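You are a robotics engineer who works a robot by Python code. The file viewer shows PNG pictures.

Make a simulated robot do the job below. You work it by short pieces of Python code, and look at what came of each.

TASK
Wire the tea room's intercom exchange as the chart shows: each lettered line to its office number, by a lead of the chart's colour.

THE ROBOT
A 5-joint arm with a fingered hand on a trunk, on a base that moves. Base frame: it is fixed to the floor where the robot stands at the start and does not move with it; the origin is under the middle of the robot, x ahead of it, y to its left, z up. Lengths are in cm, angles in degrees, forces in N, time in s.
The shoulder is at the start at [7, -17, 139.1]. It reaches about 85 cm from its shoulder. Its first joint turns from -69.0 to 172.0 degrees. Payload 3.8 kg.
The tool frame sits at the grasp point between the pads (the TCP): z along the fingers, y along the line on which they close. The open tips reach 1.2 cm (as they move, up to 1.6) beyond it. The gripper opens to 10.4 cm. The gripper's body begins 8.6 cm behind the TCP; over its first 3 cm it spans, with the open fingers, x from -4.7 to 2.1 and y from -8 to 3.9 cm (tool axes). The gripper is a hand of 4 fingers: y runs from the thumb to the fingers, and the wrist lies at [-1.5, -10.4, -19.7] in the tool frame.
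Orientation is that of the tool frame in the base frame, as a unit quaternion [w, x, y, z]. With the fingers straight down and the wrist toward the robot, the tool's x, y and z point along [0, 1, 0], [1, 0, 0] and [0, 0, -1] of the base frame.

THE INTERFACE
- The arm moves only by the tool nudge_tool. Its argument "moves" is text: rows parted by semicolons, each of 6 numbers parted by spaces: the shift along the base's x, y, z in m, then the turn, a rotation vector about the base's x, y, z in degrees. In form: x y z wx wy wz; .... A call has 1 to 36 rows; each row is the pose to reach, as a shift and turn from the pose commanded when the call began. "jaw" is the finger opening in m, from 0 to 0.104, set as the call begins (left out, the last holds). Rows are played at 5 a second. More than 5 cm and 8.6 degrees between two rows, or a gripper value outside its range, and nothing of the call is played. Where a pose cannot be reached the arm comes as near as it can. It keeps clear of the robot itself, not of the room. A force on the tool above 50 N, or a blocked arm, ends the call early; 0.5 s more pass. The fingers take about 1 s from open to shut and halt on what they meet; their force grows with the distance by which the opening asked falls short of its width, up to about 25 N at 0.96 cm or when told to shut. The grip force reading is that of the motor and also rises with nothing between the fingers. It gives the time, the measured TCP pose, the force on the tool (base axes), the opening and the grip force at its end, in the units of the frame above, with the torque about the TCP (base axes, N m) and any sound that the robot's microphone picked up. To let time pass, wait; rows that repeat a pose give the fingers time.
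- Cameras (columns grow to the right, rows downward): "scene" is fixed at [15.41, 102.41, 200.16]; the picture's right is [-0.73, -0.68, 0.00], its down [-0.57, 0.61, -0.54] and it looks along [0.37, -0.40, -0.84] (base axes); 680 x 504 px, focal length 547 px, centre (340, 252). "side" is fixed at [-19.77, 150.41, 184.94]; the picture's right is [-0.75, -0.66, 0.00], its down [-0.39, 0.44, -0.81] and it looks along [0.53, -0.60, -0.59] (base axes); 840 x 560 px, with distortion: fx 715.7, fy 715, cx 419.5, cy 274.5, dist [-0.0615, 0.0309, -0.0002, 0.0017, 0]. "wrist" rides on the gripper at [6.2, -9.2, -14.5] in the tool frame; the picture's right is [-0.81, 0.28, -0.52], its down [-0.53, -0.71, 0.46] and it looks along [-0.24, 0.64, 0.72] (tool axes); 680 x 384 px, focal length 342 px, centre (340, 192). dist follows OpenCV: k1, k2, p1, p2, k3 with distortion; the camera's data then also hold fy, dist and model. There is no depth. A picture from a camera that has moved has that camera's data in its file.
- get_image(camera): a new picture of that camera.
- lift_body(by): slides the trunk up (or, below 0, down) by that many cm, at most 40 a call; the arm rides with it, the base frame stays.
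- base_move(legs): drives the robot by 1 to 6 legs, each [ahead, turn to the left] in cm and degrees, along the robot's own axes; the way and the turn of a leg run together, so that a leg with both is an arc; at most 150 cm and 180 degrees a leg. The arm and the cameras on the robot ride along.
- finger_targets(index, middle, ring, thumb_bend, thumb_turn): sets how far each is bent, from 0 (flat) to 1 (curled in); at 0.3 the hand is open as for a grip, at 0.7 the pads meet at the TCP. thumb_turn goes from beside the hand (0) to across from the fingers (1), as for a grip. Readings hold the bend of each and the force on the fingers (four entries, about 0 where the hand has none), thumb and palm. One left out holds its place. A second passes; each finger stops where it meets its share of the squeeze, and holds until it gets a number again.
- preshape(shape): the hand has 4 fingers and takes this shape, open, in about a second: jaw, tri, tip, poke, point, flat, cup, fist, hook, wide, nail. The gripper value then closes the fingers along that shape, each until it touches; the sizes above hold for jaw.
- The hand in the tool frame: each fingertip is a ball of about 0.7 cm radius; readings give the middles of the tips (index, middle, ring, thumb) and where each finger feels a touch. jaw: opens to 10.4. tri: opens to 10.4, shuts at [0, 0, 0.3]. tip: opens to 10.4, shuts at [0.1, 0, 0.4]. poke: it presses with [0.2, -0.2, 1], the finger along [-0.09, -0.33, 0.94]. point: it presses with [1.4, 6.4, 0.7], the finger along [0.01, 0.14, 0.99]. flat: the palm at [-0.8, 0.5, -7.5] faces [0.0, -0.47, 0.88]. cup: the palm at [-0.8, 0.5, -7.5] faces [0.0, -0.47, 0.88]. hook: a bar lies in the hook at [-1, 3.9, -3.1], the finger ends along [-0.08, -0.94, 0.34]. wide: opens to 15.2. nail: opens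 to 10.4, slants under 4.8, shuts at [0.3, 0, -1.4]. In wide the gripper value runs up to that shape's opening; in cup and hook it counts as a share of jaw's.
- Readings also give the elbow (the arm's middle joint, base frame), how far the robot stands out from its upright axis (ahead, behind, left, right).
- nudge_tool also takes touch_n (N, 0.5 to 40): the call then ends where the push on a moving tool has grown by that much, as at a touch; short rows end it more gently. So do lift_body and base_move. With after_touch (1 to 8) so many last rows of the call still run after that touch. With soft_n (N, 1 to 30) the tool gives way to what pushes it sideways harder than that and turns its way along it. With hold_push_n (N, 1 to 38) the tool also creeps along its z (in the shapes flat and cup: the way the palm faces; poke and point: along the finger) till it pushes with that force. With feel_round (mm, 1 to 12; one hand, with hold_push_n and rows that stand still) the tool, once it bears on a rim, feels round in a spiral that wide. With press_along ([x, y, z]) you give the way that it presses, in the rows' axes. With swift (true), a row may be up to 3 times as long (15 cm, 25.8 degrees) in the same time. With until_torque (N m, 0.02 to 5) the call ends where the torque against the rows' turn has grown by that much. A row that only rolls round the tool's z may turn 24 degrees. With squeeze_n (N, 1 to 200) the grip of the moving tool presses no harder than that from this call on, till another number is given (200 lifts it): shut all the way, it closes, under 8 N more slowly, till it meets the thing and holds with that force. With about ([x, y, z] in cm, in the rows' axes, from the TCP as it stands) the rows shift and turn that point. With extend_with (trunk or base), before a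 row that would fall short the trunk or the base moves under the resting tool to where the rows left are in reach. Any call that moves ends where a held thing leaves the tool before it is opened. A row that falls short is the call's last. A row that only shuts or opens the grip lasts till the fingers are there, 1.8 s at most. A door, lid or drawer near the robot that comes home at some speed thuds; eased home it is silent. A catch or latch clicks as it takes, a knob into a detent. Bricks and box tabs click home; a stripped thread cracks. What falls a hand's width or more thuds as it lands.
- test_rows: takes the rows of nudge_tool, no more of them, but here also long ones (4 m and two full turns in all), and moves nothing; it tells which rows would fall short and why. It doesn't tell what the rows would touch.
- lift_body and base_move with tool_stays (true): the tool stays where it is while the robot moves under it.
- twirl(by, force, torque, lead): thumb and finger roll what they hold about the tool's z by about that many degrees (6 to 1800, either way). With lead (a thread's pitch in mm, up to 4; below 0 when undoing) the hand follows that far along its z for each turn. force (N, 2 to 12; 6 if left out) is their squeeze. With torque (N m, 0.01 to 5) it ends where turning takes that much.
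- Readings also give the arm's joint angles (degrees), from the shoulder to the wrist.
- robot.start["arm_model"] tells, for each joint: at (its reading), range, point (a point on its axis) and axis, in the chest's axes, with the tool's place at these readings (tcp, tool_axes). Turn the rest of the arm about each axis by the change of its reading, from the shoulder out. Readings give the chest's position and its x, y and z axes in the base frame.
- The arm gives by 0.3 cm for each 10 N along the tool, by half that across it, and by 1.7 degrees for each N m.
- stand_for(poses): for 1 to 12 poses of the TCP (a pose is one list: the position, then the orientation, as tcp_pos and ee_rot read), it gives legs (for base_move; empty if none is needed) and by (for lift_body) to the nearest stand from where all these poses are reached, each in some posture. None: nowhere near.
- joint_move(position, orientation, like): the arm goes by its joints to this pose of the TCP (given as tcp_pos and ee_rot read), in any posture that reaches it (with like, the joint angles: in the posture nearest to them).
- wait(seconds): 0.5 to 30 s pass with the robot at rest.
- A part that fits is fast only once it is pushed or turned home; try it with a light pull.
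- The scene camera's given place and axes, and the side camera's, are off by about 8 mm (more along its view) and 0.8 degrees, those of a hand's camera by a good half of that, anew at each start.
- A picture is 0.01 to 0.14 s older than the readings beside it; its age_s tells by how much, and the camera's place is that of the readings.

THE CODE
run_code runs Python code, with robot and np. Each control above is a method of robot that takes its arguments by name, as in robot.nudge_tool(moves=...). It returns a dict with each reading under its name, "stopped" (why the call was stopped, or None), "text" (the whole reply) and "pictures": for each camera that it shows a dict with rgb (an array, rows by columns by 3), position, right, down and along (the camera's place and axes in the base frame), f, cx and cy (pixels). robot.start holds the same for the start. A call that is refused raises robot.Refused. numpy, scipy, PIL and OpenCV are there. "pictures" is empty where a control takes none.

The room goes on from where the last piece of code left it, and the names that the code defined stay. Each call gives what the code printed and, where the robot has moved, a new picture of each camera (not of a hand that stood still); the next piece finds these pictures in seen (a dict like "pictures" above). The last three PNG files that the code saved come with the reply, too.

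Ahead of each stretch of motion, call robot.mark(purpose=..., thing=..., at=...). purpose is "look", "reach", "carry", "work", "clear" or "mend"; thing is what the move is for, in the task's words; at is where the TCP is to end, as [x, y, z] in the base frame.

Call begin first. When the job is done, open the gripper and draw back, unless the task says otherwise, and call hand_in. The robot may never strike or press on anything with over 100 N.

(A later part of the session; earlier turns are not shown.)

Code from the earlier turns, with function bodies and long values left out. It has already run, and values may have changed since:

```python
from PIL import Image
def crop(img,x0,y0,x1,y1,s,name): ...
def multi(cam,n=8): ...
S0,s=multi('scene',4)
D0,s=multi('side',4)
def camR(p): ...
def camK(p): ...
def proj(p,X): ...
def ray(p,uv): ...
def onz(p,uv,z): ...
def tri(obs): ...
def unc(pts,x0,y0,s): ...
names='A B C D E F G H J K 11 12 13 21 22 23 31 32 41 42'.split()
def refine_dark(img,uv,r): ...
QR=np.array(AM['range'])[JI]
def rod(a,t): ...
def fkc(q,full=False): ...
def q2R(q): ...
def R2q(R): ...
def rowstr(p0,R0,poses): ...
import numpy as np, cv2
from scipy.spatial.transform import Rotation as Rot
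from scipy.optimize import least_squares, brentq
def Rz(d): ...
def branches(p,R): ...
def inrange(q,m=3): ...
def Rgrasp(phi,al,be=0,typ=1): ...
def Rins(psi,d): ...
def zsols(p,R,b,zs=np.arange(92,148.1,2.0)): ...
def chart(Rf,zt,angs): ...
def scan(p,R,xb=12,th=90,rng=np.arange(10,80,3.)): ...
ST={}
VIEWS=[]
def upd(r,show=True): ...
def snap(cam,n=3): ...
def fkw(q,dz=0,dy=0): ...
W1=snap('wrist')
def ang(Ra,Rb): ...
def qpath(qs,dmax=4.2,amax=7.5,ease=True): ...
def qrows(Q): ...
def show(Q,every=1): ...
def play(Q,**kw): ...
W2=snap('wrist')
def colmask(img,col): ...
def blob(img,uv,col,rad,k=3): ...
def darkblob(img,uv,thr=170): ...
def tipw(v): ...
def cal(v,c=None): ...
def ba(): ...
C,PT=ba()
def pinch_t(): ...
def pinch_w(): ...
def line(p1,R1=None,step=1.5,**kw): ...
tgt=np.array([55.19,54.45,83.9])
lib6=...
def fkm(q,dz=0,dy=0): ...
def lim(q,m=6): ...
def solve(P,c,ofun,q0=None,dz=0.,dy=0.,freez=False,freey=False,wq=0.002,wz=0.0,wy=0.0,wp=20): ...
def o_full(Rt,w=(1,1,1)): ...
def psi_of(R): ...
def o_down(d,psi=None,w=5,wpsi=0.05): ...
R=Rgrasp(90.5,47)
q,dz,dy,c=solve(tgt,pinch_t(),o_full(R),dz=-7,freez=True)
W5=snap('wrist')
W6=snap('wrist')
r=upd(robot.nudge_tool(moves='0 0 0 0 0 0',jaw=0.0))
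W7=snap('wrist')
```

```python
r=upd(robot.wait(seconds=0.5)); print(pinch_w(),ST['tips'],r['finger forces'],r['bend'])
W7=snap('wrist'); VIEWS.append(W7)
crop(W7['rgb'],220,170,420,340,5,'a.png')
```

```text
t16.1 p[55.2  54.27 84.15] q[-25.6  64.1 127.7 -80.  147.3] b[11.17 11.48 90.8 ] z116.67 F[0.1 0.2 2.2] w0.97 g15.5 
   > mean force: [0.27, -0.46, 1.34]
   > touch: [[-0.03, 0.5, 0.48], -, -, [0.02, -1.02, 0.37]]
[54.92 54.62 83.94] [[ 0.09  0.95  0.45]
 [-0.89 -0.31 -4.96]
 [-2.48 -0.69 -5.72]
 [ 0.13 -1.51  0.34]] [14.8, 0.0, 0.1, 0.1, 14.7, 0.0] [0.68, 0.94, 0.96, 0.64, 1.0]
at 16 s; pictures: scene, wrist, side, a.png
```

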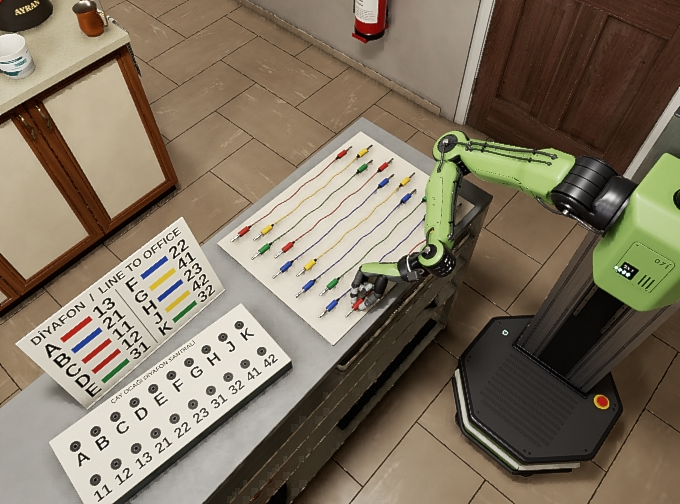

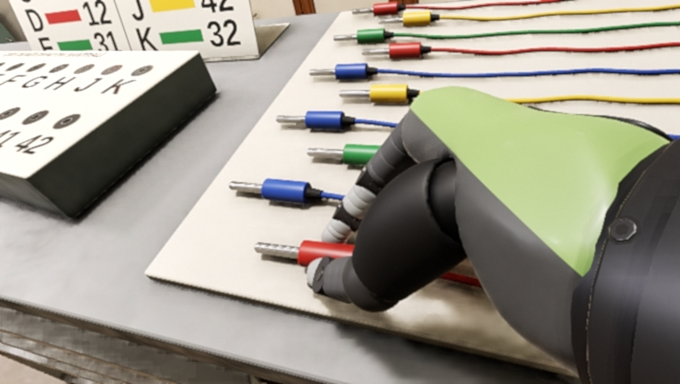

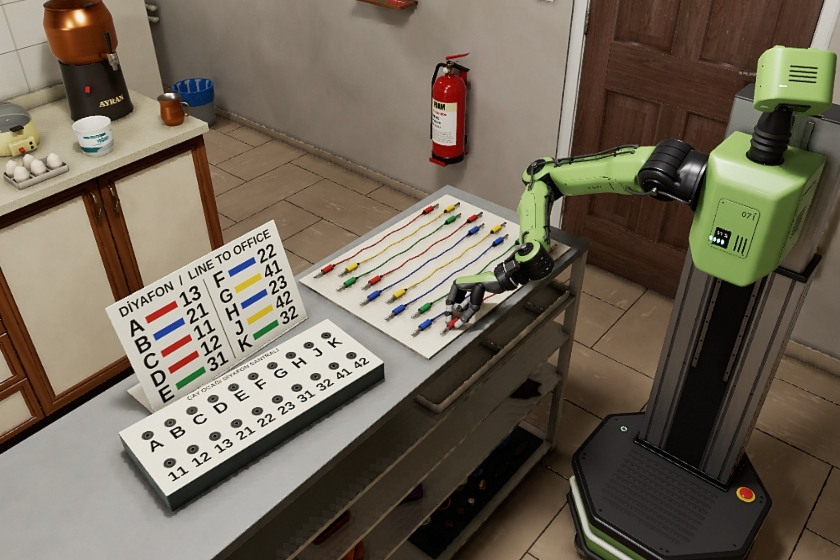

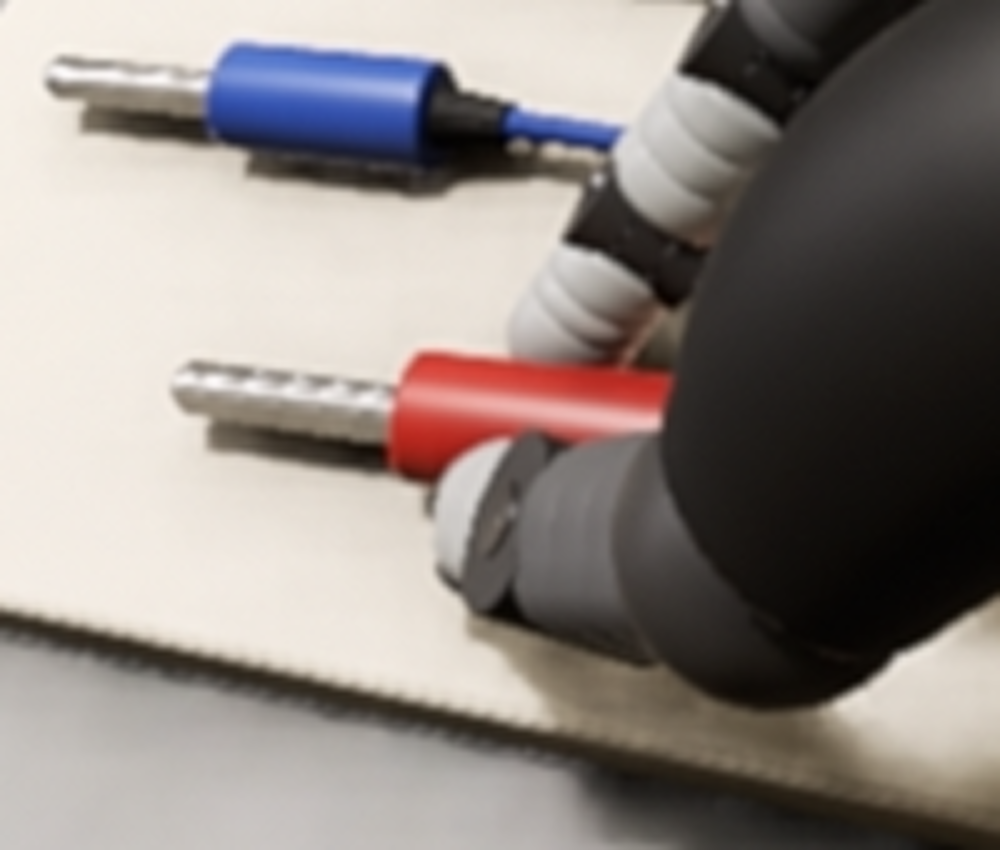

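```python
im=np.clip((D0['rgb']/255.)**0.55*255,0,255).astype(np.uint8)
cd_=cal(D0); cs_=cal(S0)
big=cv2.resize(im[340:560,180:500],None,fx=4,fy=4,interpolation=cv2.INTER_CUBIC)
for y in (70,80,90,100,110,120):
    for z in (82.6,78,70,60):
        u=(proj(cd_,[50.5,y,z])[0]-[180,340]+.5)*4; cv2.circle(big,tuple(int(a) for a in u),3,(255,0,0),-1); cv2.putText(big,'%d,%d'%(y,z),(int(u[0])+4,int(u[1])),0,.4,(255,255,0))
Image.fromarray(big).save('a.png')
print(tri([(cs_,unc([(1171,345)],200,110,4)[0]),(cd_,unc([(1196,286)],290,170,4)[0])]))
print(tri([(cs_,unc([(1171,678)],0,200,4)[0]),(cd_,unc([(1177,718)],90,200,4)[0])]))
print(onz(cal(W2),unc([(0,671),(300,752)],0,0,2),82.6), onz(cal(W1),unc([(0,980),(240,490),(490,30)],200,30,3),82.6))
for n in names: print(n,PT[n],end='; ')
```

```text
(array([50.43,  3.08, 81.89]), [np.float64(0.024173387719479134), np.float64(0.02395297945346099)])
(array([55.01, 76.28, 82.66]), [np.float64(0.2918971032874791), np.float64(0.2981418396250531)])
[[ 48.27 107.74  82.6 ]
 [ 49.28  81.1   82.6 ]] [[ 49.66  54.44  82.6 ]
 [ 48.71  74.01  82.6 ]
 [ 48.08 118.34  82.6 ]]
A [ 74.08 118.28  87.15]; B [ 73.63 113.82  87.15]; C [ 73.18 109.35  87.15]; D [ 72.73 104.88  87.15]; E [ 72.28 100.41  87.15]; F [71.83 95.95 87.15]; G [71.38 91.48 87.15]; H [70.93 87.01 87.15]; J [70.48 82.54 87.15]; K [70.03 78.08 87.15]; 11 [ 65.63 119.13  87.15]; 12 [ 65.18 114.67  87.15]; 13 [ 64.73 110.2   87.15]; 21 [ 64.28 105.73  87.15]; 22 [ 63.83 101.26  87.15]; 23 [63.38 96.8  87.15]; 31 [62.93 92.33 87.15]; 32 [62.48 87.86 87.15]; 41 [62.03 83.39 87.15]; 42 [61.58 78.93 87.15];
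at 16 s; pictures: a.png
```

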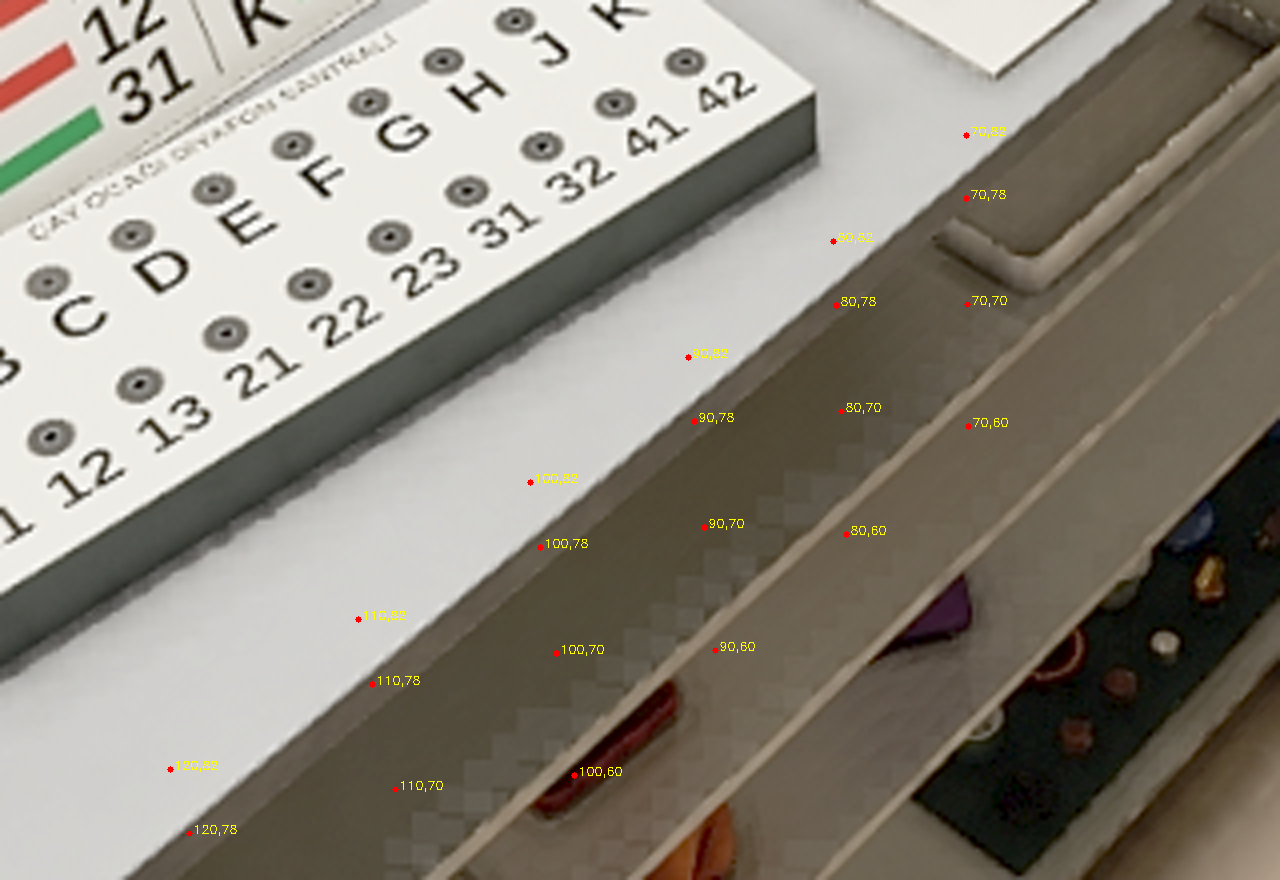

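```python
im=np.clip((S0['rgb']/255.)**0.5*255,0,255).astype(np.uint8)
crop(im,180,270,480,504,4,'a.png')
```

```text
at 16 s; pictures: a.png
```

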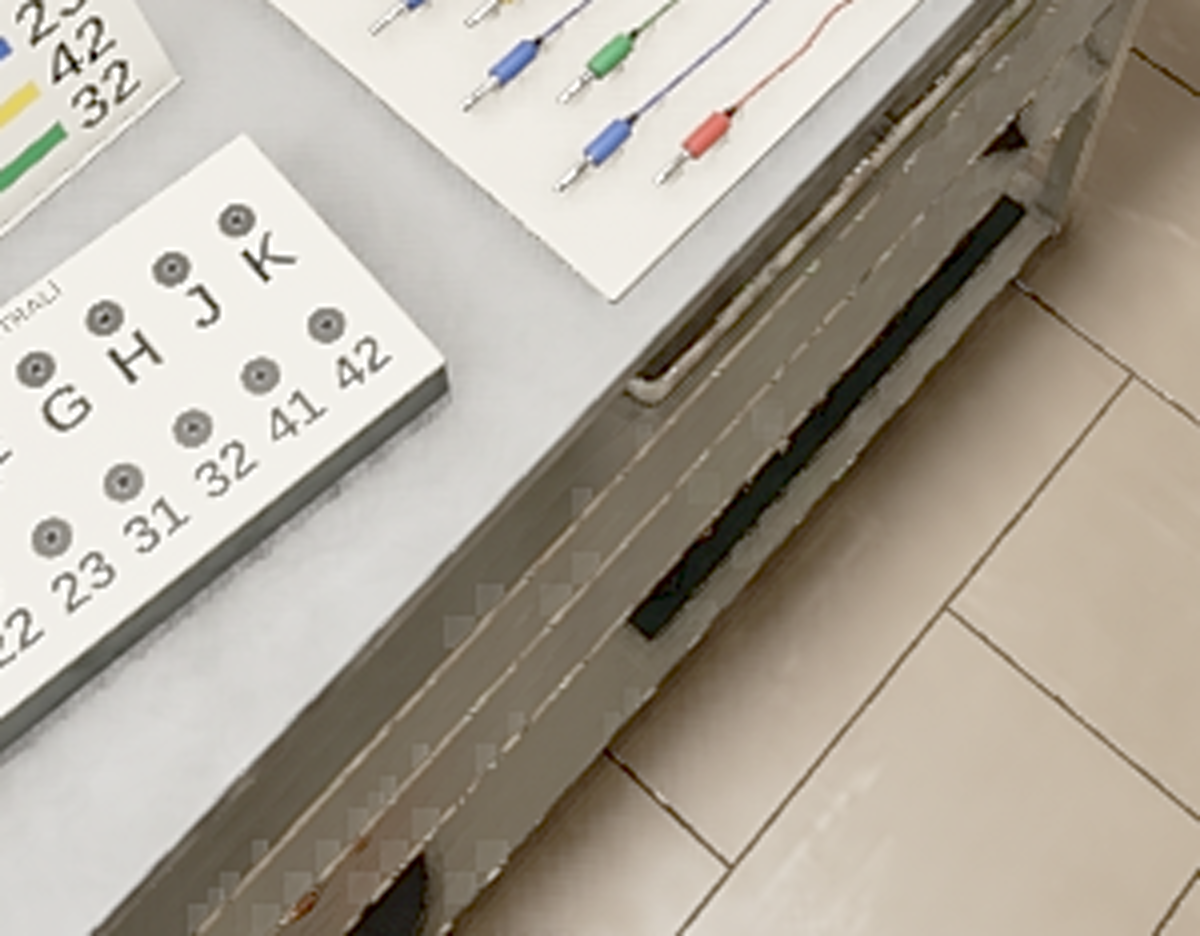

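```python
def line2(c1,uv1,c2,uv2,ys=(80,100,120)):
    A=[];b=[]
    for c,uv in((c1,uv1),(c2,uv2)):
        v=ray(c,uv); n=np.cross(v[0],v[1]); A.append(n); b.append(n@c['position'])
    return np.array([np.linalg.solve(np.r_[A,[[0,1,0]]],np.r_[b,y]) for y in ys])
for a,b in [([(90,932),(600,380)],[(125,878),(1170,0)]),([(200,925),(690,388)],[(440,875),(1000,355)]),([(280,925),(650,525)],[(635,875),(1000,555)]),([(430,845),(630,615)],[(820,875),(1150,545)])]:
    print(line2(cs_,unc(a,180,270,4),cd_,unc(b,180,340,4)))
```

```text
[[ 49.67  80.    80.92]
 [ 48.83 100.    81.62]
 [ 48.   120.    82.32]]
[[ 49.57  80.    64.55]
 [ 49.17 100.    64.21]
 [ 48.76 120.    63.88]]
[[ 49.12  80.    49.24]
 [ 48.46 100.    51.73]
 [ 47.79 120.    54.22]]
[[ 48.17  80.    36.71]
 [ 47.33 100.    38.18]
 [ 46.48 120.    39.64]]
at 16 s; pictures: none, as the robot has not moved
```

```python
lib7=r'''
def dvec(al): return np.array([np.sin(np.radians(al)),0,np.cos(np.radians(al))])
def psisols(P,d,b,z,c=np.array([0.1,-0.28,0.4]),rng=np.arange(-60,90.1,3)):
    B=Rz(b[2]); out=[]
    def f(ps):
        R=Rins(ps,d); return branches(B.T@(np.array(P)-R@c-[b[0],b[1],z]),B.T@R)
    res=[f(ps) for ps in rng]
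    for k in range(4):
        for i in range(len(rng)-1):
            r0,r1=res[i][k][0],res[i+1][k][0]
            if r0*r1<=0 and abs(r0-r1)<20:
                ps=brentq(lambda ps:f(ps)[k][0],rng[i],rng[i+1],xtol=1e-3); r,q=f(ps)[k]
                if abs(r)<.02 and inrange(q,5): out.append((ps,q))
    return out
'''
exec(lib7)
def fm(s): return ' '.join('%d%s'%(ps,np.round(q).astype(int).tolist()) for ps,q in s)
for z in (112,117,122,127):
    for yb in (55,60,65,70,75,80):
        b=(10.5,yb,90.8)
        print(z,yb,'N',fm(psisols(PT['13']+[0,0,1.5],dvec(47),b,z)),'| H',fm(psisols([48.2,112,69],dvec(40),b,z)),'| L',fm(psisols(PT['A']+[0,0,1.5],dvec(40),b,z)))
```

```text
112 55 N 61[-31, 102, 81, 23, 33] -7[26, 43, 96, -83, -14] | H  | L -9[53, 39, 50, -61, -26]
112 60 N 85[-34, 100, 67, 57, 16] -14[20, 48, 104, -91, -5] | H  | L 18[-51, 122, 70, -1, 84] -17[44, 43, 65, -72, -16]
112 65 N -23[14, 52, 110, -101, 5] | H 19[-10, 32, 113, -57, -13] | L 43[-37, 105, 68, 24, 50] -25[36, 47, 75, -81, -6]
112 70 N  | H 23[-22, 40, 120, -52, -5] | L 65[-37, 101, 55, 54, 31] -35[30, 51, 82, -91, 5]
112 75 N  | H 85[-51, 84, 103, 21, -3] | L 80[-40, 99, 46, 74, 20] -48[25, 55, 86, -101, 15]
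112 80 N  | H  | L 
117 55 N 17[-52, 123, 97, -34, 81] -4[20, 42, 94, -75, -12] | H  | L -9[50, 38, 46, -54, -24]
117 60 N 75[-35, 95, 75, 40, 17] -10[13, 47, 102, -82, -2] | H 21[-1, 24, 96, -47, -23] | L -16[39, 42, 62, -65, -14]
117 65 N -18[6, 52, 109, -91, 9] | H 22[-11, 29, 104, -46, -18] | L 16[-49, 113, 79, -10, 76] -24[31, 46, 73, -75, -3]
117 70 N -29[2, 56, 113, -101, 19] | H 26[-22, 35, 111, -41, -12] | L 55[-37, 97, 64, 37, 34] -33[24, 50, 80, -84, 8]
117 75 N  | H 38[-36, 47, 114, -27, -6] | L 72[-40, 95, 53, 61, 21] -46[20, 53, 84, -94, 18]
117 80 N  | H 70[-52, 67, 106, 9, -9] | L 84[-44, 94, 45, 78, 10]
122 55 N 0[15, 41, 90, -65, -12] | H 22[9, 19, 75, -35, -30] | L -7[48, 37, 39, -46, -24]
122 60 N 9[-59, 123, 102, -47, 89] -4[6, 47, 100, -71, -1] | H 23[-1, 22, 86, -36, -26] | L -13[36, 41, 58, -57, -13]
122 65 N 6[-51, 109, 110, -53, 74] 14[-37, 90, 110, -46, 47] 81[-39, 90, 72, 48, 7] -10[-2, 53, 107, -77, 11] | H 24[-10, 25, 94, -35, -22] | L -21[27, 45, 70, -67, -2]
122 70 N -19[-10, 58, 113, -86, 23] | H 28[-20, 30, 101, -32, -18] | L 7[-52, 109, 86, -23, 79] -30[19, 49, 78, -76, 9]
122 75 N -33[-12, 59, 116, -99, 33] | H 34[-31, 36, 105, -24, -15] | L 61[-40, 90, 61, 44, 23] -41[14, 52, 83, -86, 20]
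122 80 N  | H 46[-42, 44, 105, -10, -14] | L 74[-43, 89, 52, 64, 12] -57[12, 54, 83, -98, 31]
127 55 N 4[12, 40, 85, -54, -13] | H 24[12, 17, 62, -23, -33] | L -4[51, 35, 26, -33, -27]
127 60 N 2[1, 46, 95, -58, -2] | H 24[2, 19, 73, -25, -29] | L -10[34, 39, 51, -48, -13]
127 65 N 23[-29, 72, 102, -31, 22] 62[-37, 81, 82, 24, 10] | H 26[-8, 22, 82, -25, -26] | L -17[24, 43, 65, -57, -2]
127 70 N 82[-43, 83, 71, 50, -1] | H 28[-17, 25, 89, -22, -24] | L -24[15, 47, 75, -65, 9]
127 75 N  | H 33[-26, 29, 94, -17, -21] | L 18[-38, 85, 85, -13, 45] 39[-38, 84, 74, 15, 30] -34[8, 50, 81, -75, 21]
127 80 N -16[-58, 94, 121, -79, 80] | H 39[-35, 33, 96, -9, -20] | L 61[-42, 83, 60, 47, 15] -48[5, 52, 83, -86, 32]
at 16 s; pictures: none, as the robot has not moved
```

```python
lib8=r'''
def o_g(gt,w=0.3):
    gt=np.array(gt,float); gt/=np.linalg.norm(gt)
    return lambda R: np.degrees(R.T@np.array([0,0,-1.])-gt)*w
def via(pts,c,q0=None,dz=0.,dy=0.,wq=0.03):
    """pts: (world point, orientation residual)"""
    qs=[ST['q'] if q0 is None else q0]
    for P,o in pts:
        q,_,_,cost=solve(np.array(P,float),c,o,q0=qs[-1],dz=dz,dy=dy,wq=wq); qs.append(q)
    return qs
def showp(Q,c,d,dz=0,every=2):
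    for q in list(Q[::every])+[Q[-1]]:
        p,R=fkm(q,dz); print(np.round(q).astype(int),'pinch',np.round(p+R@c,1),'pin',R@d,'psi %.0f'%psi_of(R))
'''
exec(lib8)
c=pinch_t(); d=dvec(47); g0=np.array([-np.cos(np.radians(47)),0,np.sin(np.radians(47))])
dz=130-ST['cp'][2]
qs=via([([55,53,110],o_g([-.6,-.3,.7],.1)),([53.5,52,123],o_g([-.35,-.55,.75],.1)),([45,56,128.5],o_g([0,-.6,.8],.1))],c,dz=dz)
Q=qpath(qs,dmax=3.2); print(len(Q)); showp(Q,c,d,dz)
```

```text
23
[-24  64 128 -82 143] pinch [55.  54.7 97.9] pin [-0.02  1.   -0.04] psi 88
[-19  63 131 -91 126] pinch [ 55.5  54.7 100.4] pin [-0.08  0.98 -0.19] psi 78
[-14  63 133 -98 108] pinch [ 55.7  54.2 102.9] pin [-0.11  0.93 -0.36] psi 63
[  -8   62  136 -104   91] pinch [ 55.6  53.6 105.5] pin [-0.13  0.84 -0.52] psi 44
[  -3   62  138 -108   73] pinch [ 55.3  53.1 108.1] pin [-0.14  0.74 -0.66] psi 26
[   1   61  141 -110   56] pinch [ 54.9  53.  110.9] pin [-0.13  0.61 -0.78] psi 15
[   4   61  143 -111   39] pinch [ 54.7  52.6 113.2] pin [-0.07  0.48 -0.88] psi 8
[   7   60  145 -112   23] pinch [ 54.6  52.2 115.5] pin [ 0.03  0.34 -0.94] psi 5
[  11   60  147 -112    6] pinch [ 54.4  52.  118.4] pin [ 0.16  0.22 -0.96] psi 5
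[  19   58  150 -113   -9] pinch [ 53.4  52.4 123.6] pin [ 0.29  0.23 -0.93] psi 10
[  30   46  153 -113  -13] pinch [ 48.8  54.8 126.3] pin [ 0.13  0.41 -0.9 ] psi 23
[  37   38  154 -113  -13] pinch [ 45.2  56.4 128.5] pin [-0.01  0.53 -0.85] psi 34
[  37   38  154 -113  -13] pinch [ 45.2  56.4 128.5] pin [-0.01  0.53 -0.85] psi 34
at 16 s; pictures: none, as the robot has not moved
```

```python
lib9=r'''
QLO=QR[:,0]+np.array([4,4,6,8,6]); QHI=QR[:,1]-np.array([4,4,8,8,6])
def solve(P,c,ofun,q0=None,dz=0.,dy=0.,freez=False,freey=False,wq=0.002,wz=0.0,wy=0.0,wp=20,qref=None):
    q0=ST['q'] if q0 is None else np.array(q0,float); qref=q0 if qref is None else np.array(qref,float)
    p0,R0=fkw(ST['q']); dp=ST['p']-p0; dR=ST['R']@R0.T
    hy=np.array([np.cos(np.radians(ST['b'][2])),np.sin(np.radians(ST['b'][2])),0])
    def res(x):
        p,R=fkw(x[:5],x[5] if freez else dz); p=p+dp+hy*(x[6] if freey else dy); R=dR@R
        return np.r_[(p+R@c-P)*wp,ofun(R),(x[:5]-qref)*wq,(x[5]-dz)*(wz if freez else 1),(x[6]-dy)*(wy if freey else 1)]
    lo=np.r_[QLO,60-ST['cp'][2],-200]; hi=np.r_[QHI,148-ST['cp'][2],200]
    s=least_squares(res,np.clip(np.r_[q0,dz,dy],lo+1e-3,hi-1e-3),bounds=(lo,hi),max_nfev=300); x=s.x
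    return x[:5],x[5],x[6],s.cost
'''
exec(lib9)
dz=132-ST['cp'][2]
qs=via([([55,60,112],o_g([-.6,-.3,.7],.05)),([53,67,124],o_g([-.35,-.55,.75],.05)),([45,71,130],o_g([0,-.6,.8],.05))],c,dz=dz)
Q=qpath(qs,dmax=3.2); print(len(Q)); showp(Q,c,d,dz)
```

```text
15
[-25  65 129 -81 147] pinch [ 54.8  55.2 100.6] pin [-0.02  1.    0.01] psi 90
[-21  71 132 -83 144] pinch [ 54.6  57.6 106.1] pin [-0.1   0.99  0.04] psi 87
[-18  79 133 -83 140] pinch [ 54.9  59.9 111.7] pin [-0.19  0.98  0.04] psi 84
[-15  87 131 -79 136] pinch [ 55.1  62.7 116.9] pin [-0.31  0.95  0.01] psi 82
[-13  95 129 -69 132] pinch [ 53.9  65.8 121.9] pin [-0.46  0.89 -0.06] psi 84
[-13 107 126 -59 132] pinch [ 51.6  68.2 126.3] pin [-0.58  0.8  -0.18] psi 85
[-14 120 124 -51 132] pinch [ 48.2  70.  129.2] pin [-0.65  0.68 -0.33] psi 84
[-16 130 123 -45 134] pinch [ 45.  71. 130.] pin [-0.67  0.58 -0.47] psi 83
[-16 130 123 -45 134] pinch [ 45.  71. 130.] pin [-0.67  0.58 -0.47] psi 83
at 16 s; pictures: none, as the robot has not moved
```

```python
none=lambda R: np.zeros(1)
def viaq(pts,c,dz=0.,dy=0.,q0=None):
    qs=[ST['q'] if q0 is None else q0]
    for P,qr in pts:
        q,_,_,cost=solve(np.array(P,float),c,none,q0=qr,qref=qr,dz=dz,dy=dy,wq=0.03); qs.append(q)
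    return qs
qs=viaq([([55,60,112],[-5,65,125,-80,120]),([53,67,124],[10,65,120,-75,90]),([45,71,130],[15,65,115,-70,65])],c,dz=dz)
Q=qpath(qs,dmax=3.2); print(len(Q)); showp(Q,c,d,dz)
```

```text
14
[-24  65 129 -82 145] pinch [ 55.   55.2 100.6] pin [-0.02  1.   -0.01] psi 89
[-17  67 131 -87 133] pinch [ 55.1  57.5 106.1] pin [-0.11  0.99 -0.04] psi 83
[ -9  69 132 -88 120] pinch [ 55.   59.8 111.6] pin [-0.19  0.98 -0.08] psi 78
[ -1  68 131 -85 107] pinch [ 54.8  62.8 116.8] pin [-0.28  0.96 -0.09] psi 77
[  7  66 129 -78  96] pinch [ 53.8  65.9 121.8] pin [-0.39  0.92 -0.09] psi 78
[ 14  61 128 -69  82] pinch [ 51.1  68.4 126.4] pin [-0.51  0.85 -0.09] psi 81
[ 20  52 127 -60  70] pinch [ 46.3  70.6 129.3] pin [-0.64  0.77 -0.06] psi 88
[ 21  50 127 -57  67] pinch [ 45.  71. 130.] pin [-0.66  0.75 -0.05] psi 90
at 16 s; pictures: none, as the robot has not moved
```

```python
robot.mark(purpose='carry',thing='red lead, to office jack 13',at=[64.7,110.2,89.0])
r=upd(robot.lift_body(by=float(dz))); print(ST['tips'][[0,3]])
WA=snap('wrist'); SA=snap('scene'); DA=snap('side')
qs=viaq([([55,60,112],[-5,65,125,-80,120]),([53,67,124],[10,65,120,-75,90]),([45,71,130],[15,65,115,-70,65])],c)
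r=play(qpath(qs,dmax=2.8)); print(pinch_w(),ST['tips'][[0,3]])
crop(DA['rgb'],400,130,600,350,5,'a.png')
```

```text
t18.4 p[55.18 54.19 99.2 ] q[-25.6  64.2 127.7 -80.1 147.4] b[11.17 11.48 90.8 ] z131.96 F[-0.1 -0.6  0. ] w0.98 g10.9 
   > touch: [[-0.02, 0.47, 0.51], -, -, [-0.12, -0.96, 0.4]]
[[ 0.09  0.95  0.45]
 [-0.05 -1.44  0.23]]
t21.9 p[ 45.21  70.67 130.55] q[ 21.4  49.8 127.6 -57.9  67.6] b[11.17 11.48 90.8 ] z131.97 F[-0.7  0.3 -0.7] w0.98 g11.7 
   > touch: [[-0.03, 0.58, 0.55], -, -, [-0.05, -0.9, 0.36]]
   > joints allow a turn about the tool's z of: [0.0, 0.0]
[ 45.01  70.91 130.26] [[ 0.09  0.95  0.45]
 [ 0.15 -1.39  0.24]]
at 22 s; pictures: scene, wrist, side, a.png
```

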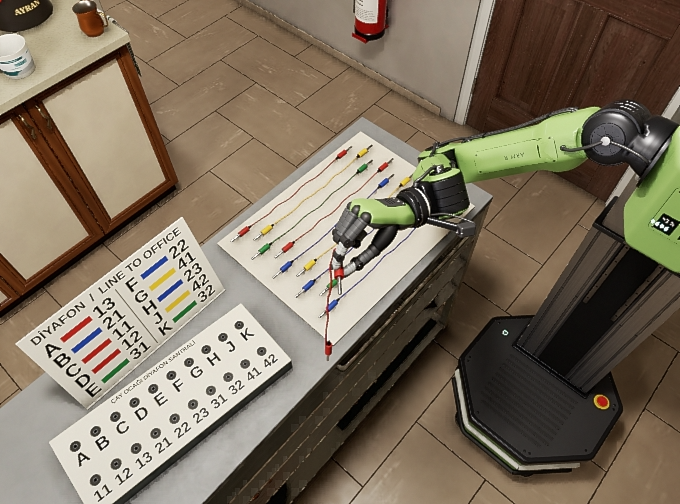

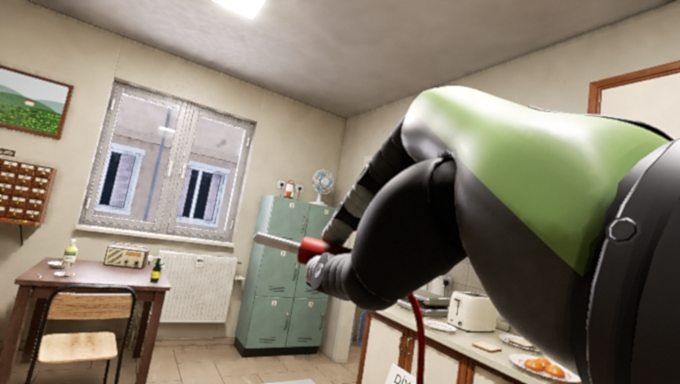

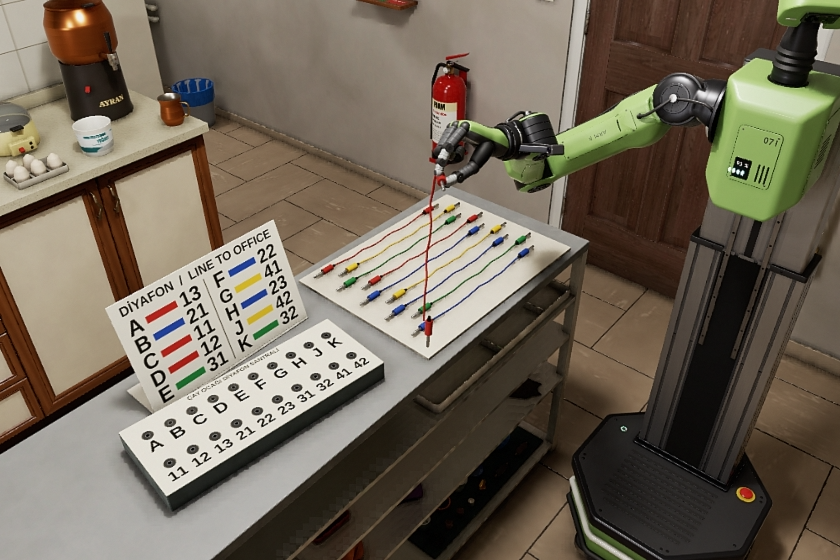

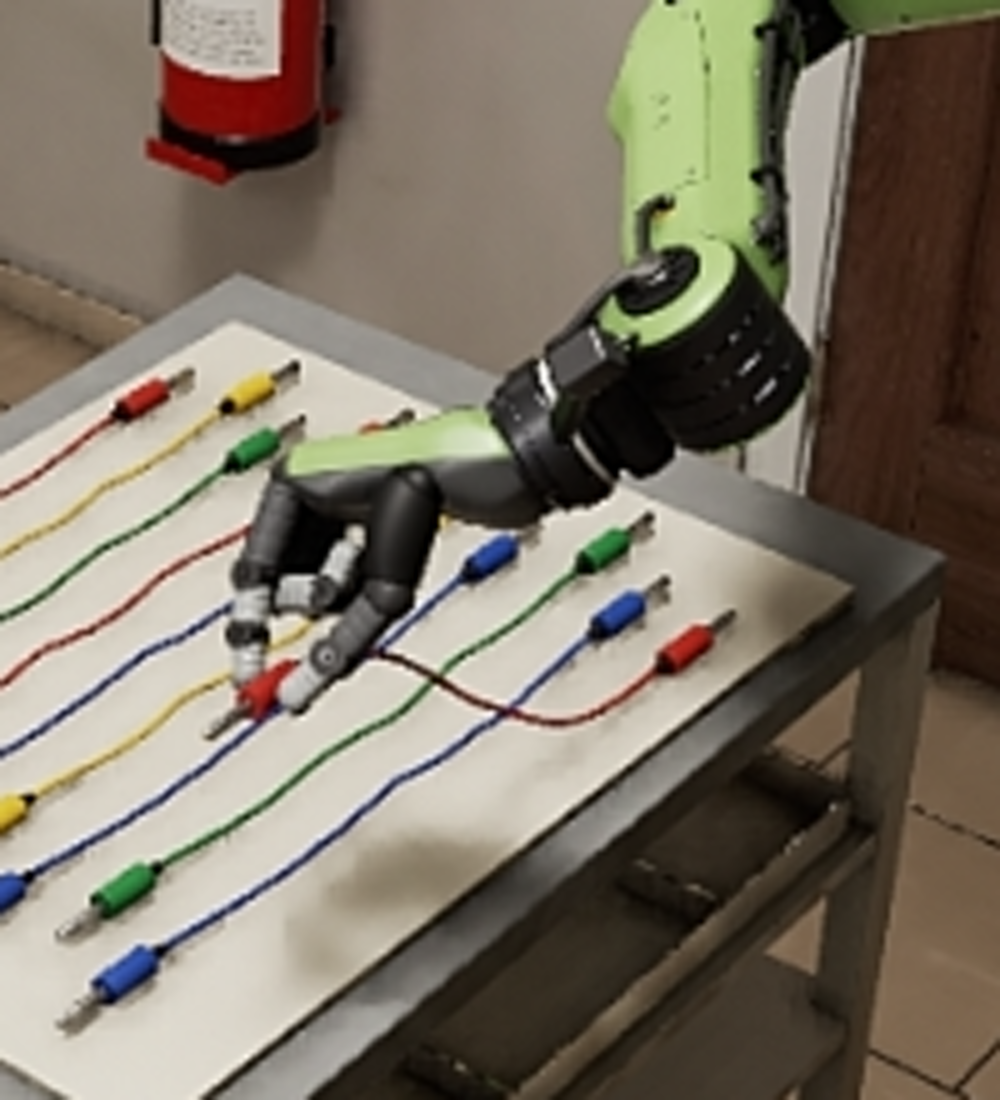

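```python
WB=snap('wrist'); SB=snap('scene'); DB=snap('side')
def strip(vs,box,s,name):
    x0,y0,x1,y1=box
    Image.fromarray(np.vstack([cv2.resize(v['rgb'][y0:y1,x0:x1],None,fx=s,fy=s,interpolation=cv2.INTER_CUBIC) for v in vs])).save(name)
strip([W7,WA,WB],(240,220,360,280),6,'a.png')
crop(SB['rgb'],300,240,380,370,7,'b.png'); crop(DB['rgb'],400,160,470,360,5,'c.png')
```

```text
at 25 s; pictures: a.png, b.png, c.png
```

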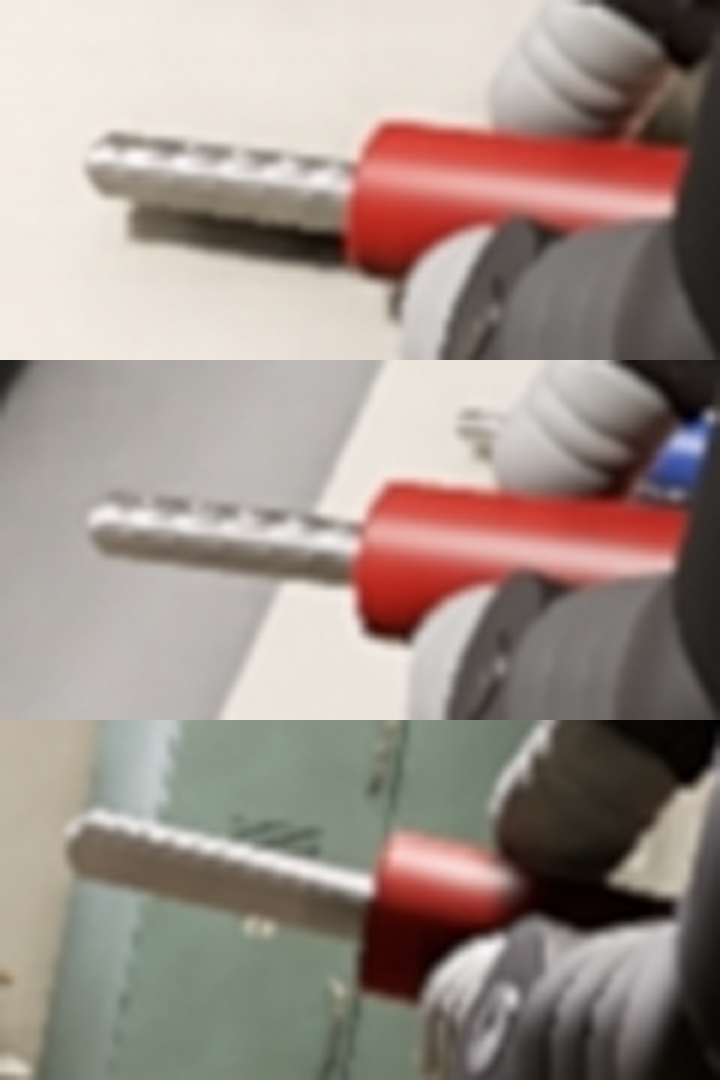

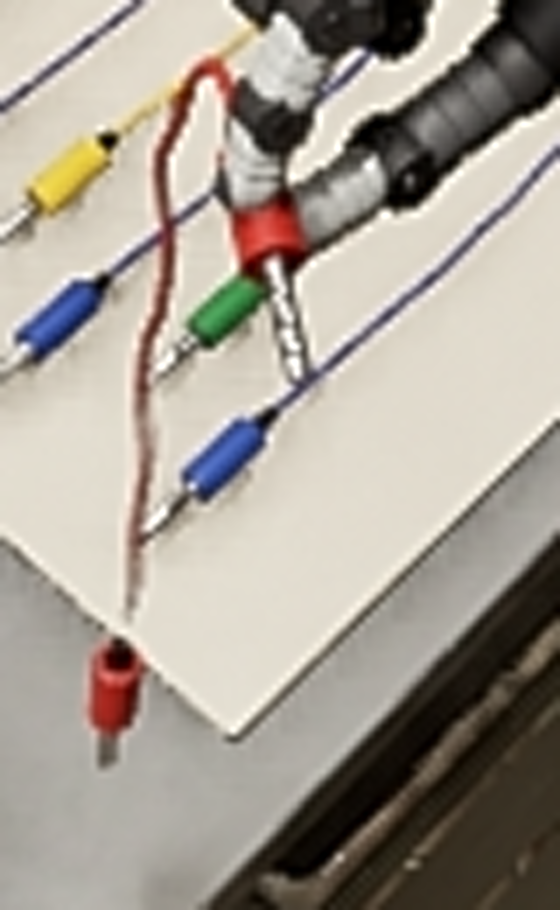

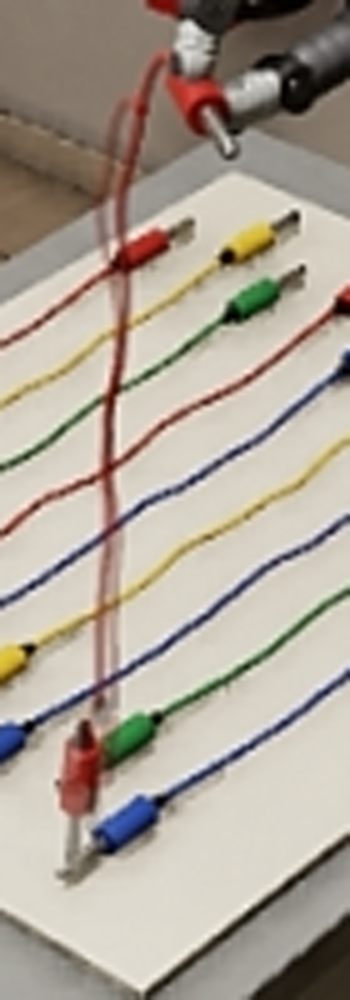

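```python
def tot(v,X): return v['tR'].T@(X-v['tp'])
Xt,e=tri([(cal(WB),unc([(65,125)],240,220,6)[0]),(cal(SB),unc([(301,385)],300,240,7)[0]),(cal(DB),unc([(232,152)],400,160,5)[0])]); print(tot(WB,Xt),e)
Xb,e=tri([(cal(WB),unc([(375,195)],240,220,6)[0]),(cal(SB),unc([(272,255)],300,240,7)[0]),(cal(DB),unc([(207,113)],400,160,5)[0])]); print(tot(WB,Xb),e)
v=tot(WB,Xt)-tot(WB,Xb); print(np.linalg.norm(v),v/np.linalg.norm(v),np.degrees(np.arctan2(v[0],v[2])))
print(tri([(cal(SB),unc([(113,688)],300,240,7)[0]),(cal(DB),unc([(80,770)],400,160,5)[0])]))
```

```text
[ 3.61 -0.43  2.9 ] [np.float64(2.9408884249522624), np.float64(0.3995615883386361), np.float64(0.7348899775845273)]
[ 0.92 -0.25  1.35] [np.float64(4.317569575917473), np.float64(1.436890752873423), np.float64(0.24764035270841905)]
3.1037539901100253 [ 0.87 -0.06  0.5 ] 60.11946404126162
(array([50.22, 72.19, 99.97]), [np.float64(1.2487333187436116), np.float64(1.331819274325143)])
at 25 s; pictures: none, as the robot has not moved
```

```python
WC=snap('wrist',1)
strip([WB,WC],(240,220,360,280),6,'a.png')
print(ST['R'].T@[0,0,-1])
c=np.array([0.1,-0.25,0.4]); d=dvec(56)
dy=54.5
P13=PT['13']
for psi in (10,20,30,40):
    q,dz,_,cost=solve(P13+[0,0,1.5],c,o_down(d,psi,wpsi=1),q0=[-30,72,102,-31,22],dy=dy,dz=-5,freez=True); print(psi,q,ST['cp'][2]+dz,cost)
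```

```text
[-0.37 -0.82  0.45]
10 [-30.93  86.68 117.27 -62.81  39.01] 117.77102568087473 2.2824166544230984
20 [-30.66  86.06 116.97 -62.04  38.1 ] 117.99879208446352 71.5034578030522
30 [-30.38  85.36 116.62 -61.15  37.07] 118.26693641034957 236.91468477561986
40 [-30.07  84.54 116.2  -60.12  35.88] 118.59182043688773 497.9723482259494
at 25 s; pictures: a.png
```

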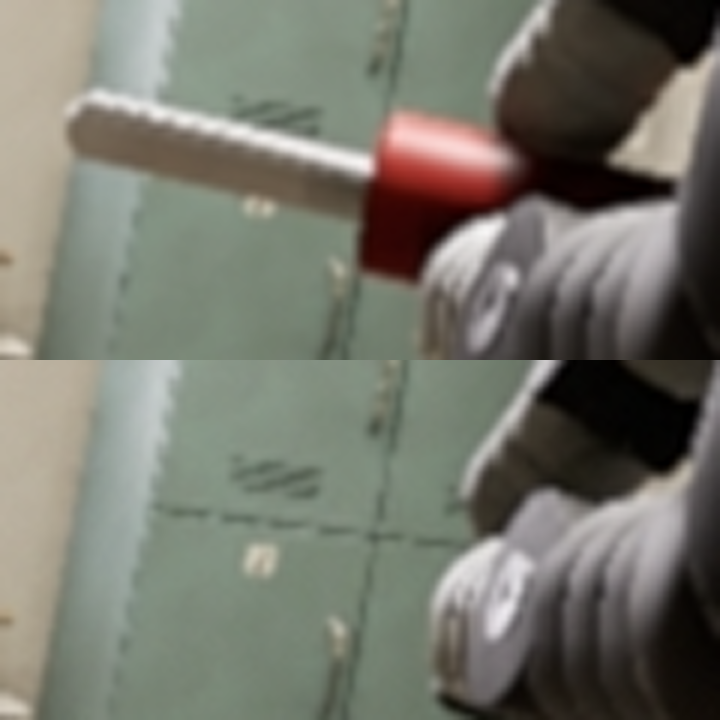

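```python
r=upd(robot.wait(seconds=1.0)); print(ST['tips'],r['finger forces'])
```

```text
t26.5 p[ 45.23  70.66 130.52] q[ 21.3  49.9 127.6 -57.9  67.7] b[11.17 11.48 90.8 ] z131.97 F[ 1.   0.3 -0.7] w0.00 g24.8 
   > mean force: [-0.03, 0.1, 0.22]
[[ 0.24  0.1   0.24]
 [-0.92 -0.38 -5.55]
 [-2.49 -0.59 -6.33]
 [-0.4  -0.53  0.19]] [0.0, 0.0, 0.0, 0.1, 0.0, 0.0]
at 26 s; pictures: scene, wrist, side
```

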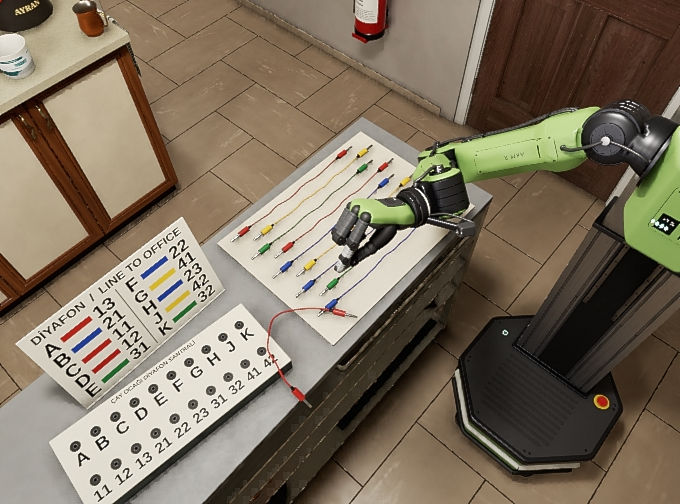

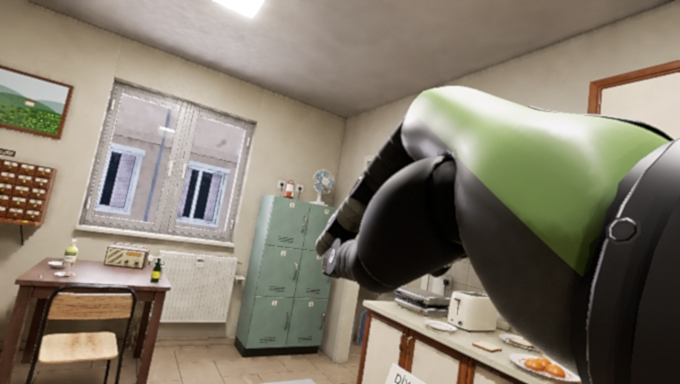

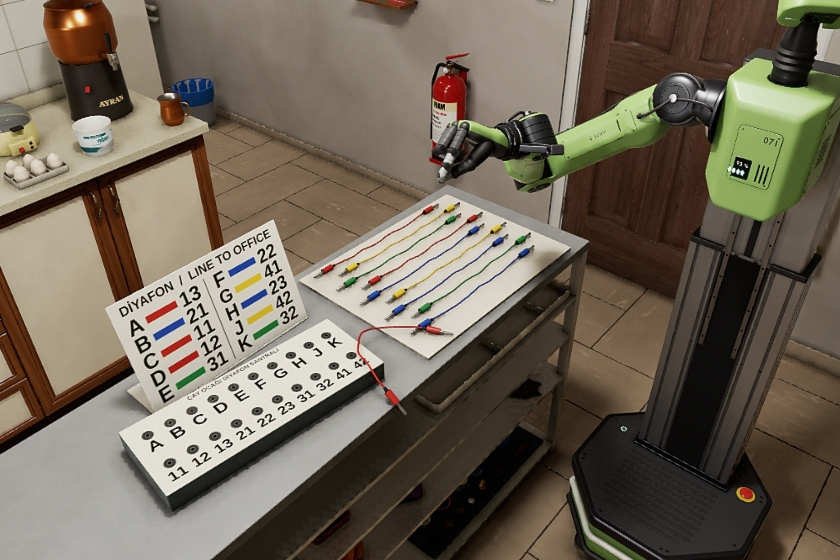

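```python
S=snap('scene'); D=snap('side')
crop(S['rgb'],250,285,380,420,8,'a.png'); crop(D['rgb'],340,300,470,430,8,'b.png')
```

```text
at 27 s; pictures: a.png, b.png
```

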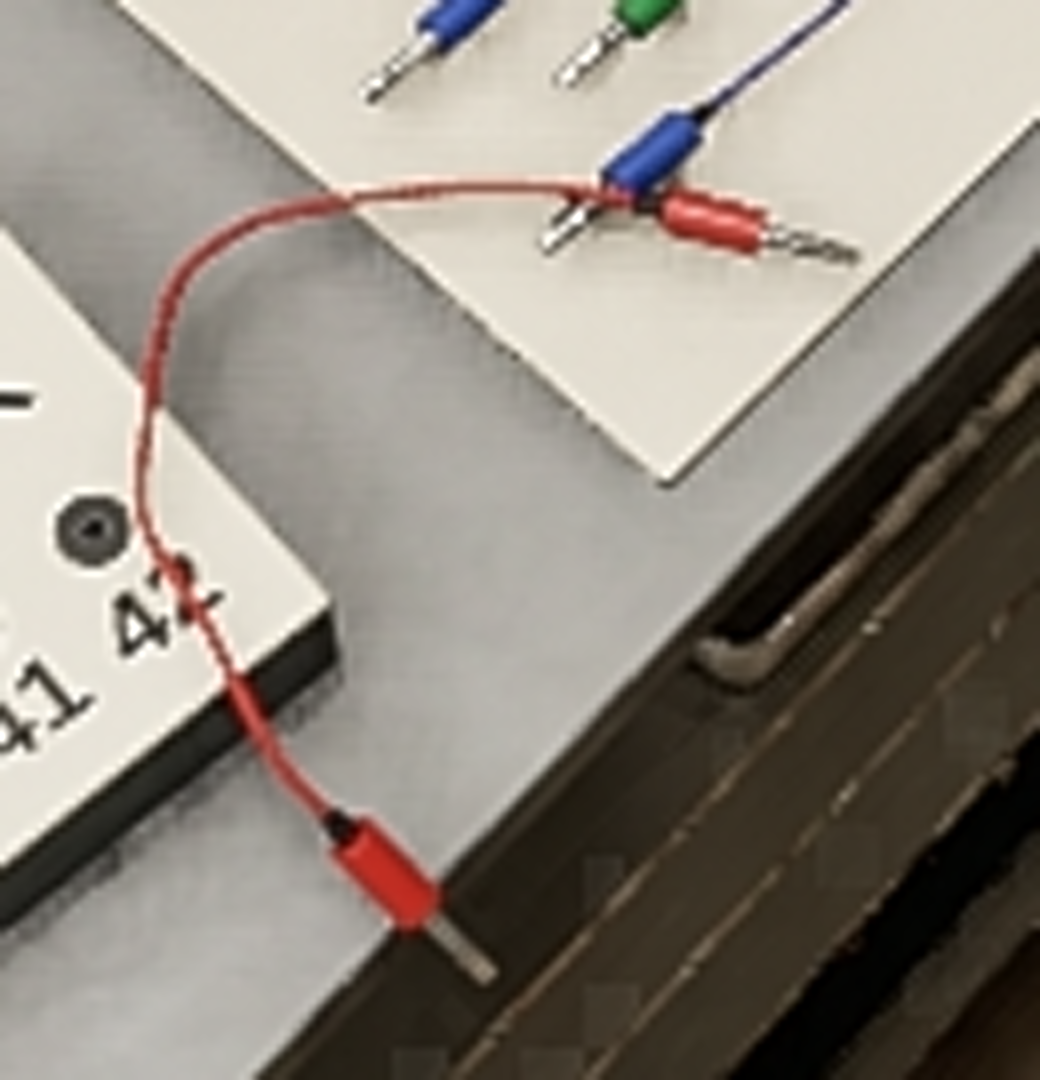

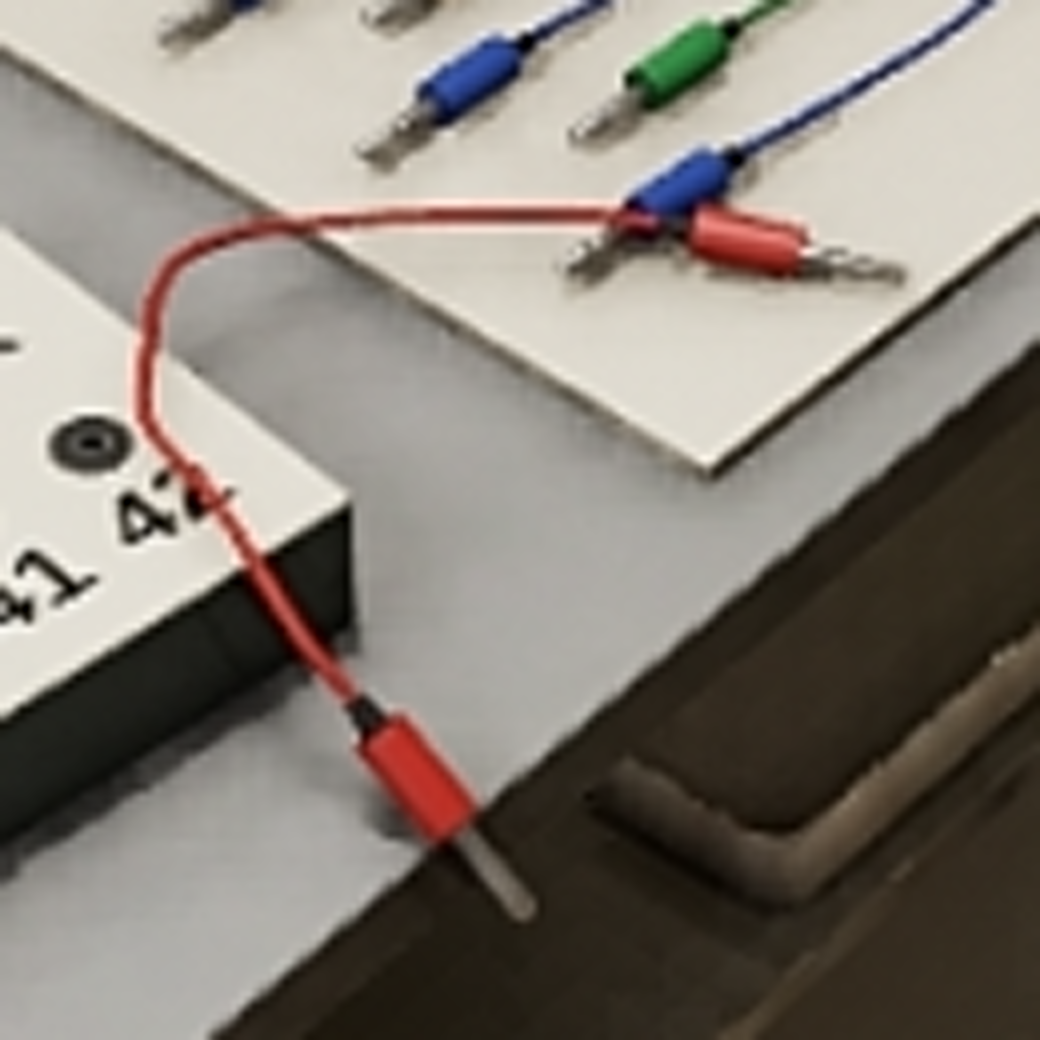

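```python
cS,cD=cal(S),cal(D)
def t2(a,b,oa,ob,s=8): 
    X,e=tri([(cS,unc([a],*oa,s)[0]),(cD,unc([b],*ob,s)[0])]); return X,np.round(e,1)
pts={}
for n,a,b in [('e_tip',(492,978),(530,917)),('e_c',(385,872),(416,777)),('e_rel',(327,815),(352,698)),('m_tip',(860,258),(903,273)),('m_c',(713,221),(748,243)),('m_rel',(633,201),(657,224)),('blue',(653,157),(680,188))]:
    pts[n],e=t2(a,b,(250,285),(340,300)); print(n,pts[n],e)
for k in 'em':
    v=pts[k+'_tip']-pts[k+'_rel']; print(k,np.linalg.norm(v),v/np.linalg.norm(v),np.degrees(np.arctan2(v[1],v[0])))
def onplane_t(v,uv,y):
    cv=cal(v); o=tot(v,cv['position']); d=v['tR'].T@ray(cv,uv)[0]; return o+d*(y-o[1])/d[1]
g0=np.array([-np.cos(np.radians(47)),0,np.sin(np.radians(47))])
for v,a,b in [(W7,(85,160),(362,196)),(WA,(88,162),(370,197)),(WB,(65,125),(375,195))]:
    A=onplane_t(v,unc([a],240,220,6),-0.26); B=onplane_t(v,unc([b],240,220,6),-0.26); dd=(A-B)/np.linalg.norm(A-B)
    cc=A-4.35*dd; print(A,B,np.linalg.norm(A-B),np.degrees(np.arctan2(dd[0],dd[2])),cc,(cc-[.1,-.26,.38])@g0)
```

```text
e_tip [46.39 79.19 80.76] [0.3 0.3]
e_c [49.78 79.62 83.7 ] [0.1 0.1]
e_rel [51.54 79.93 85.49] [0.2 0.1]
m_tip [52.72 57.   83.63] [0.3 0.3]
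m_c [56.58 59.1  83.9 ] [0.1 0.1]
m_rel [58.71 60.36 84.2 ] [0.2 0.1]
blue [59.22 58.89 84.28] [0.  0.1]
e 7.029300207406962 [-0.73 -0.1  -0.67] -171.85441854829455
m 6.896179029669313 [-0.87 -0.49 -0.08] -150.74679803417825
[ 3.31 -0.26  4.03] [ 1.17 -0.26  1.89] 3.025790314622578 44.99645898619883 [ 0.23 -0.26  0.95] 0.327008829762556
[ 3.4  -0.26  3.54] [ 1.28 -0.26  1.37] 3.0293199018217125 44.284985481732335 [ 0.36 -0.26  0.43] -0.14192005649866338
[ 3.6  -0.26  3.56] [ 1.   -0.26  1.71] 3.1891800579817398 54.608364062218186 [ 0.05 -0.26  1.04] 0.5136091603541815
at 27 s; pictures: none, as the robot has not moved
```

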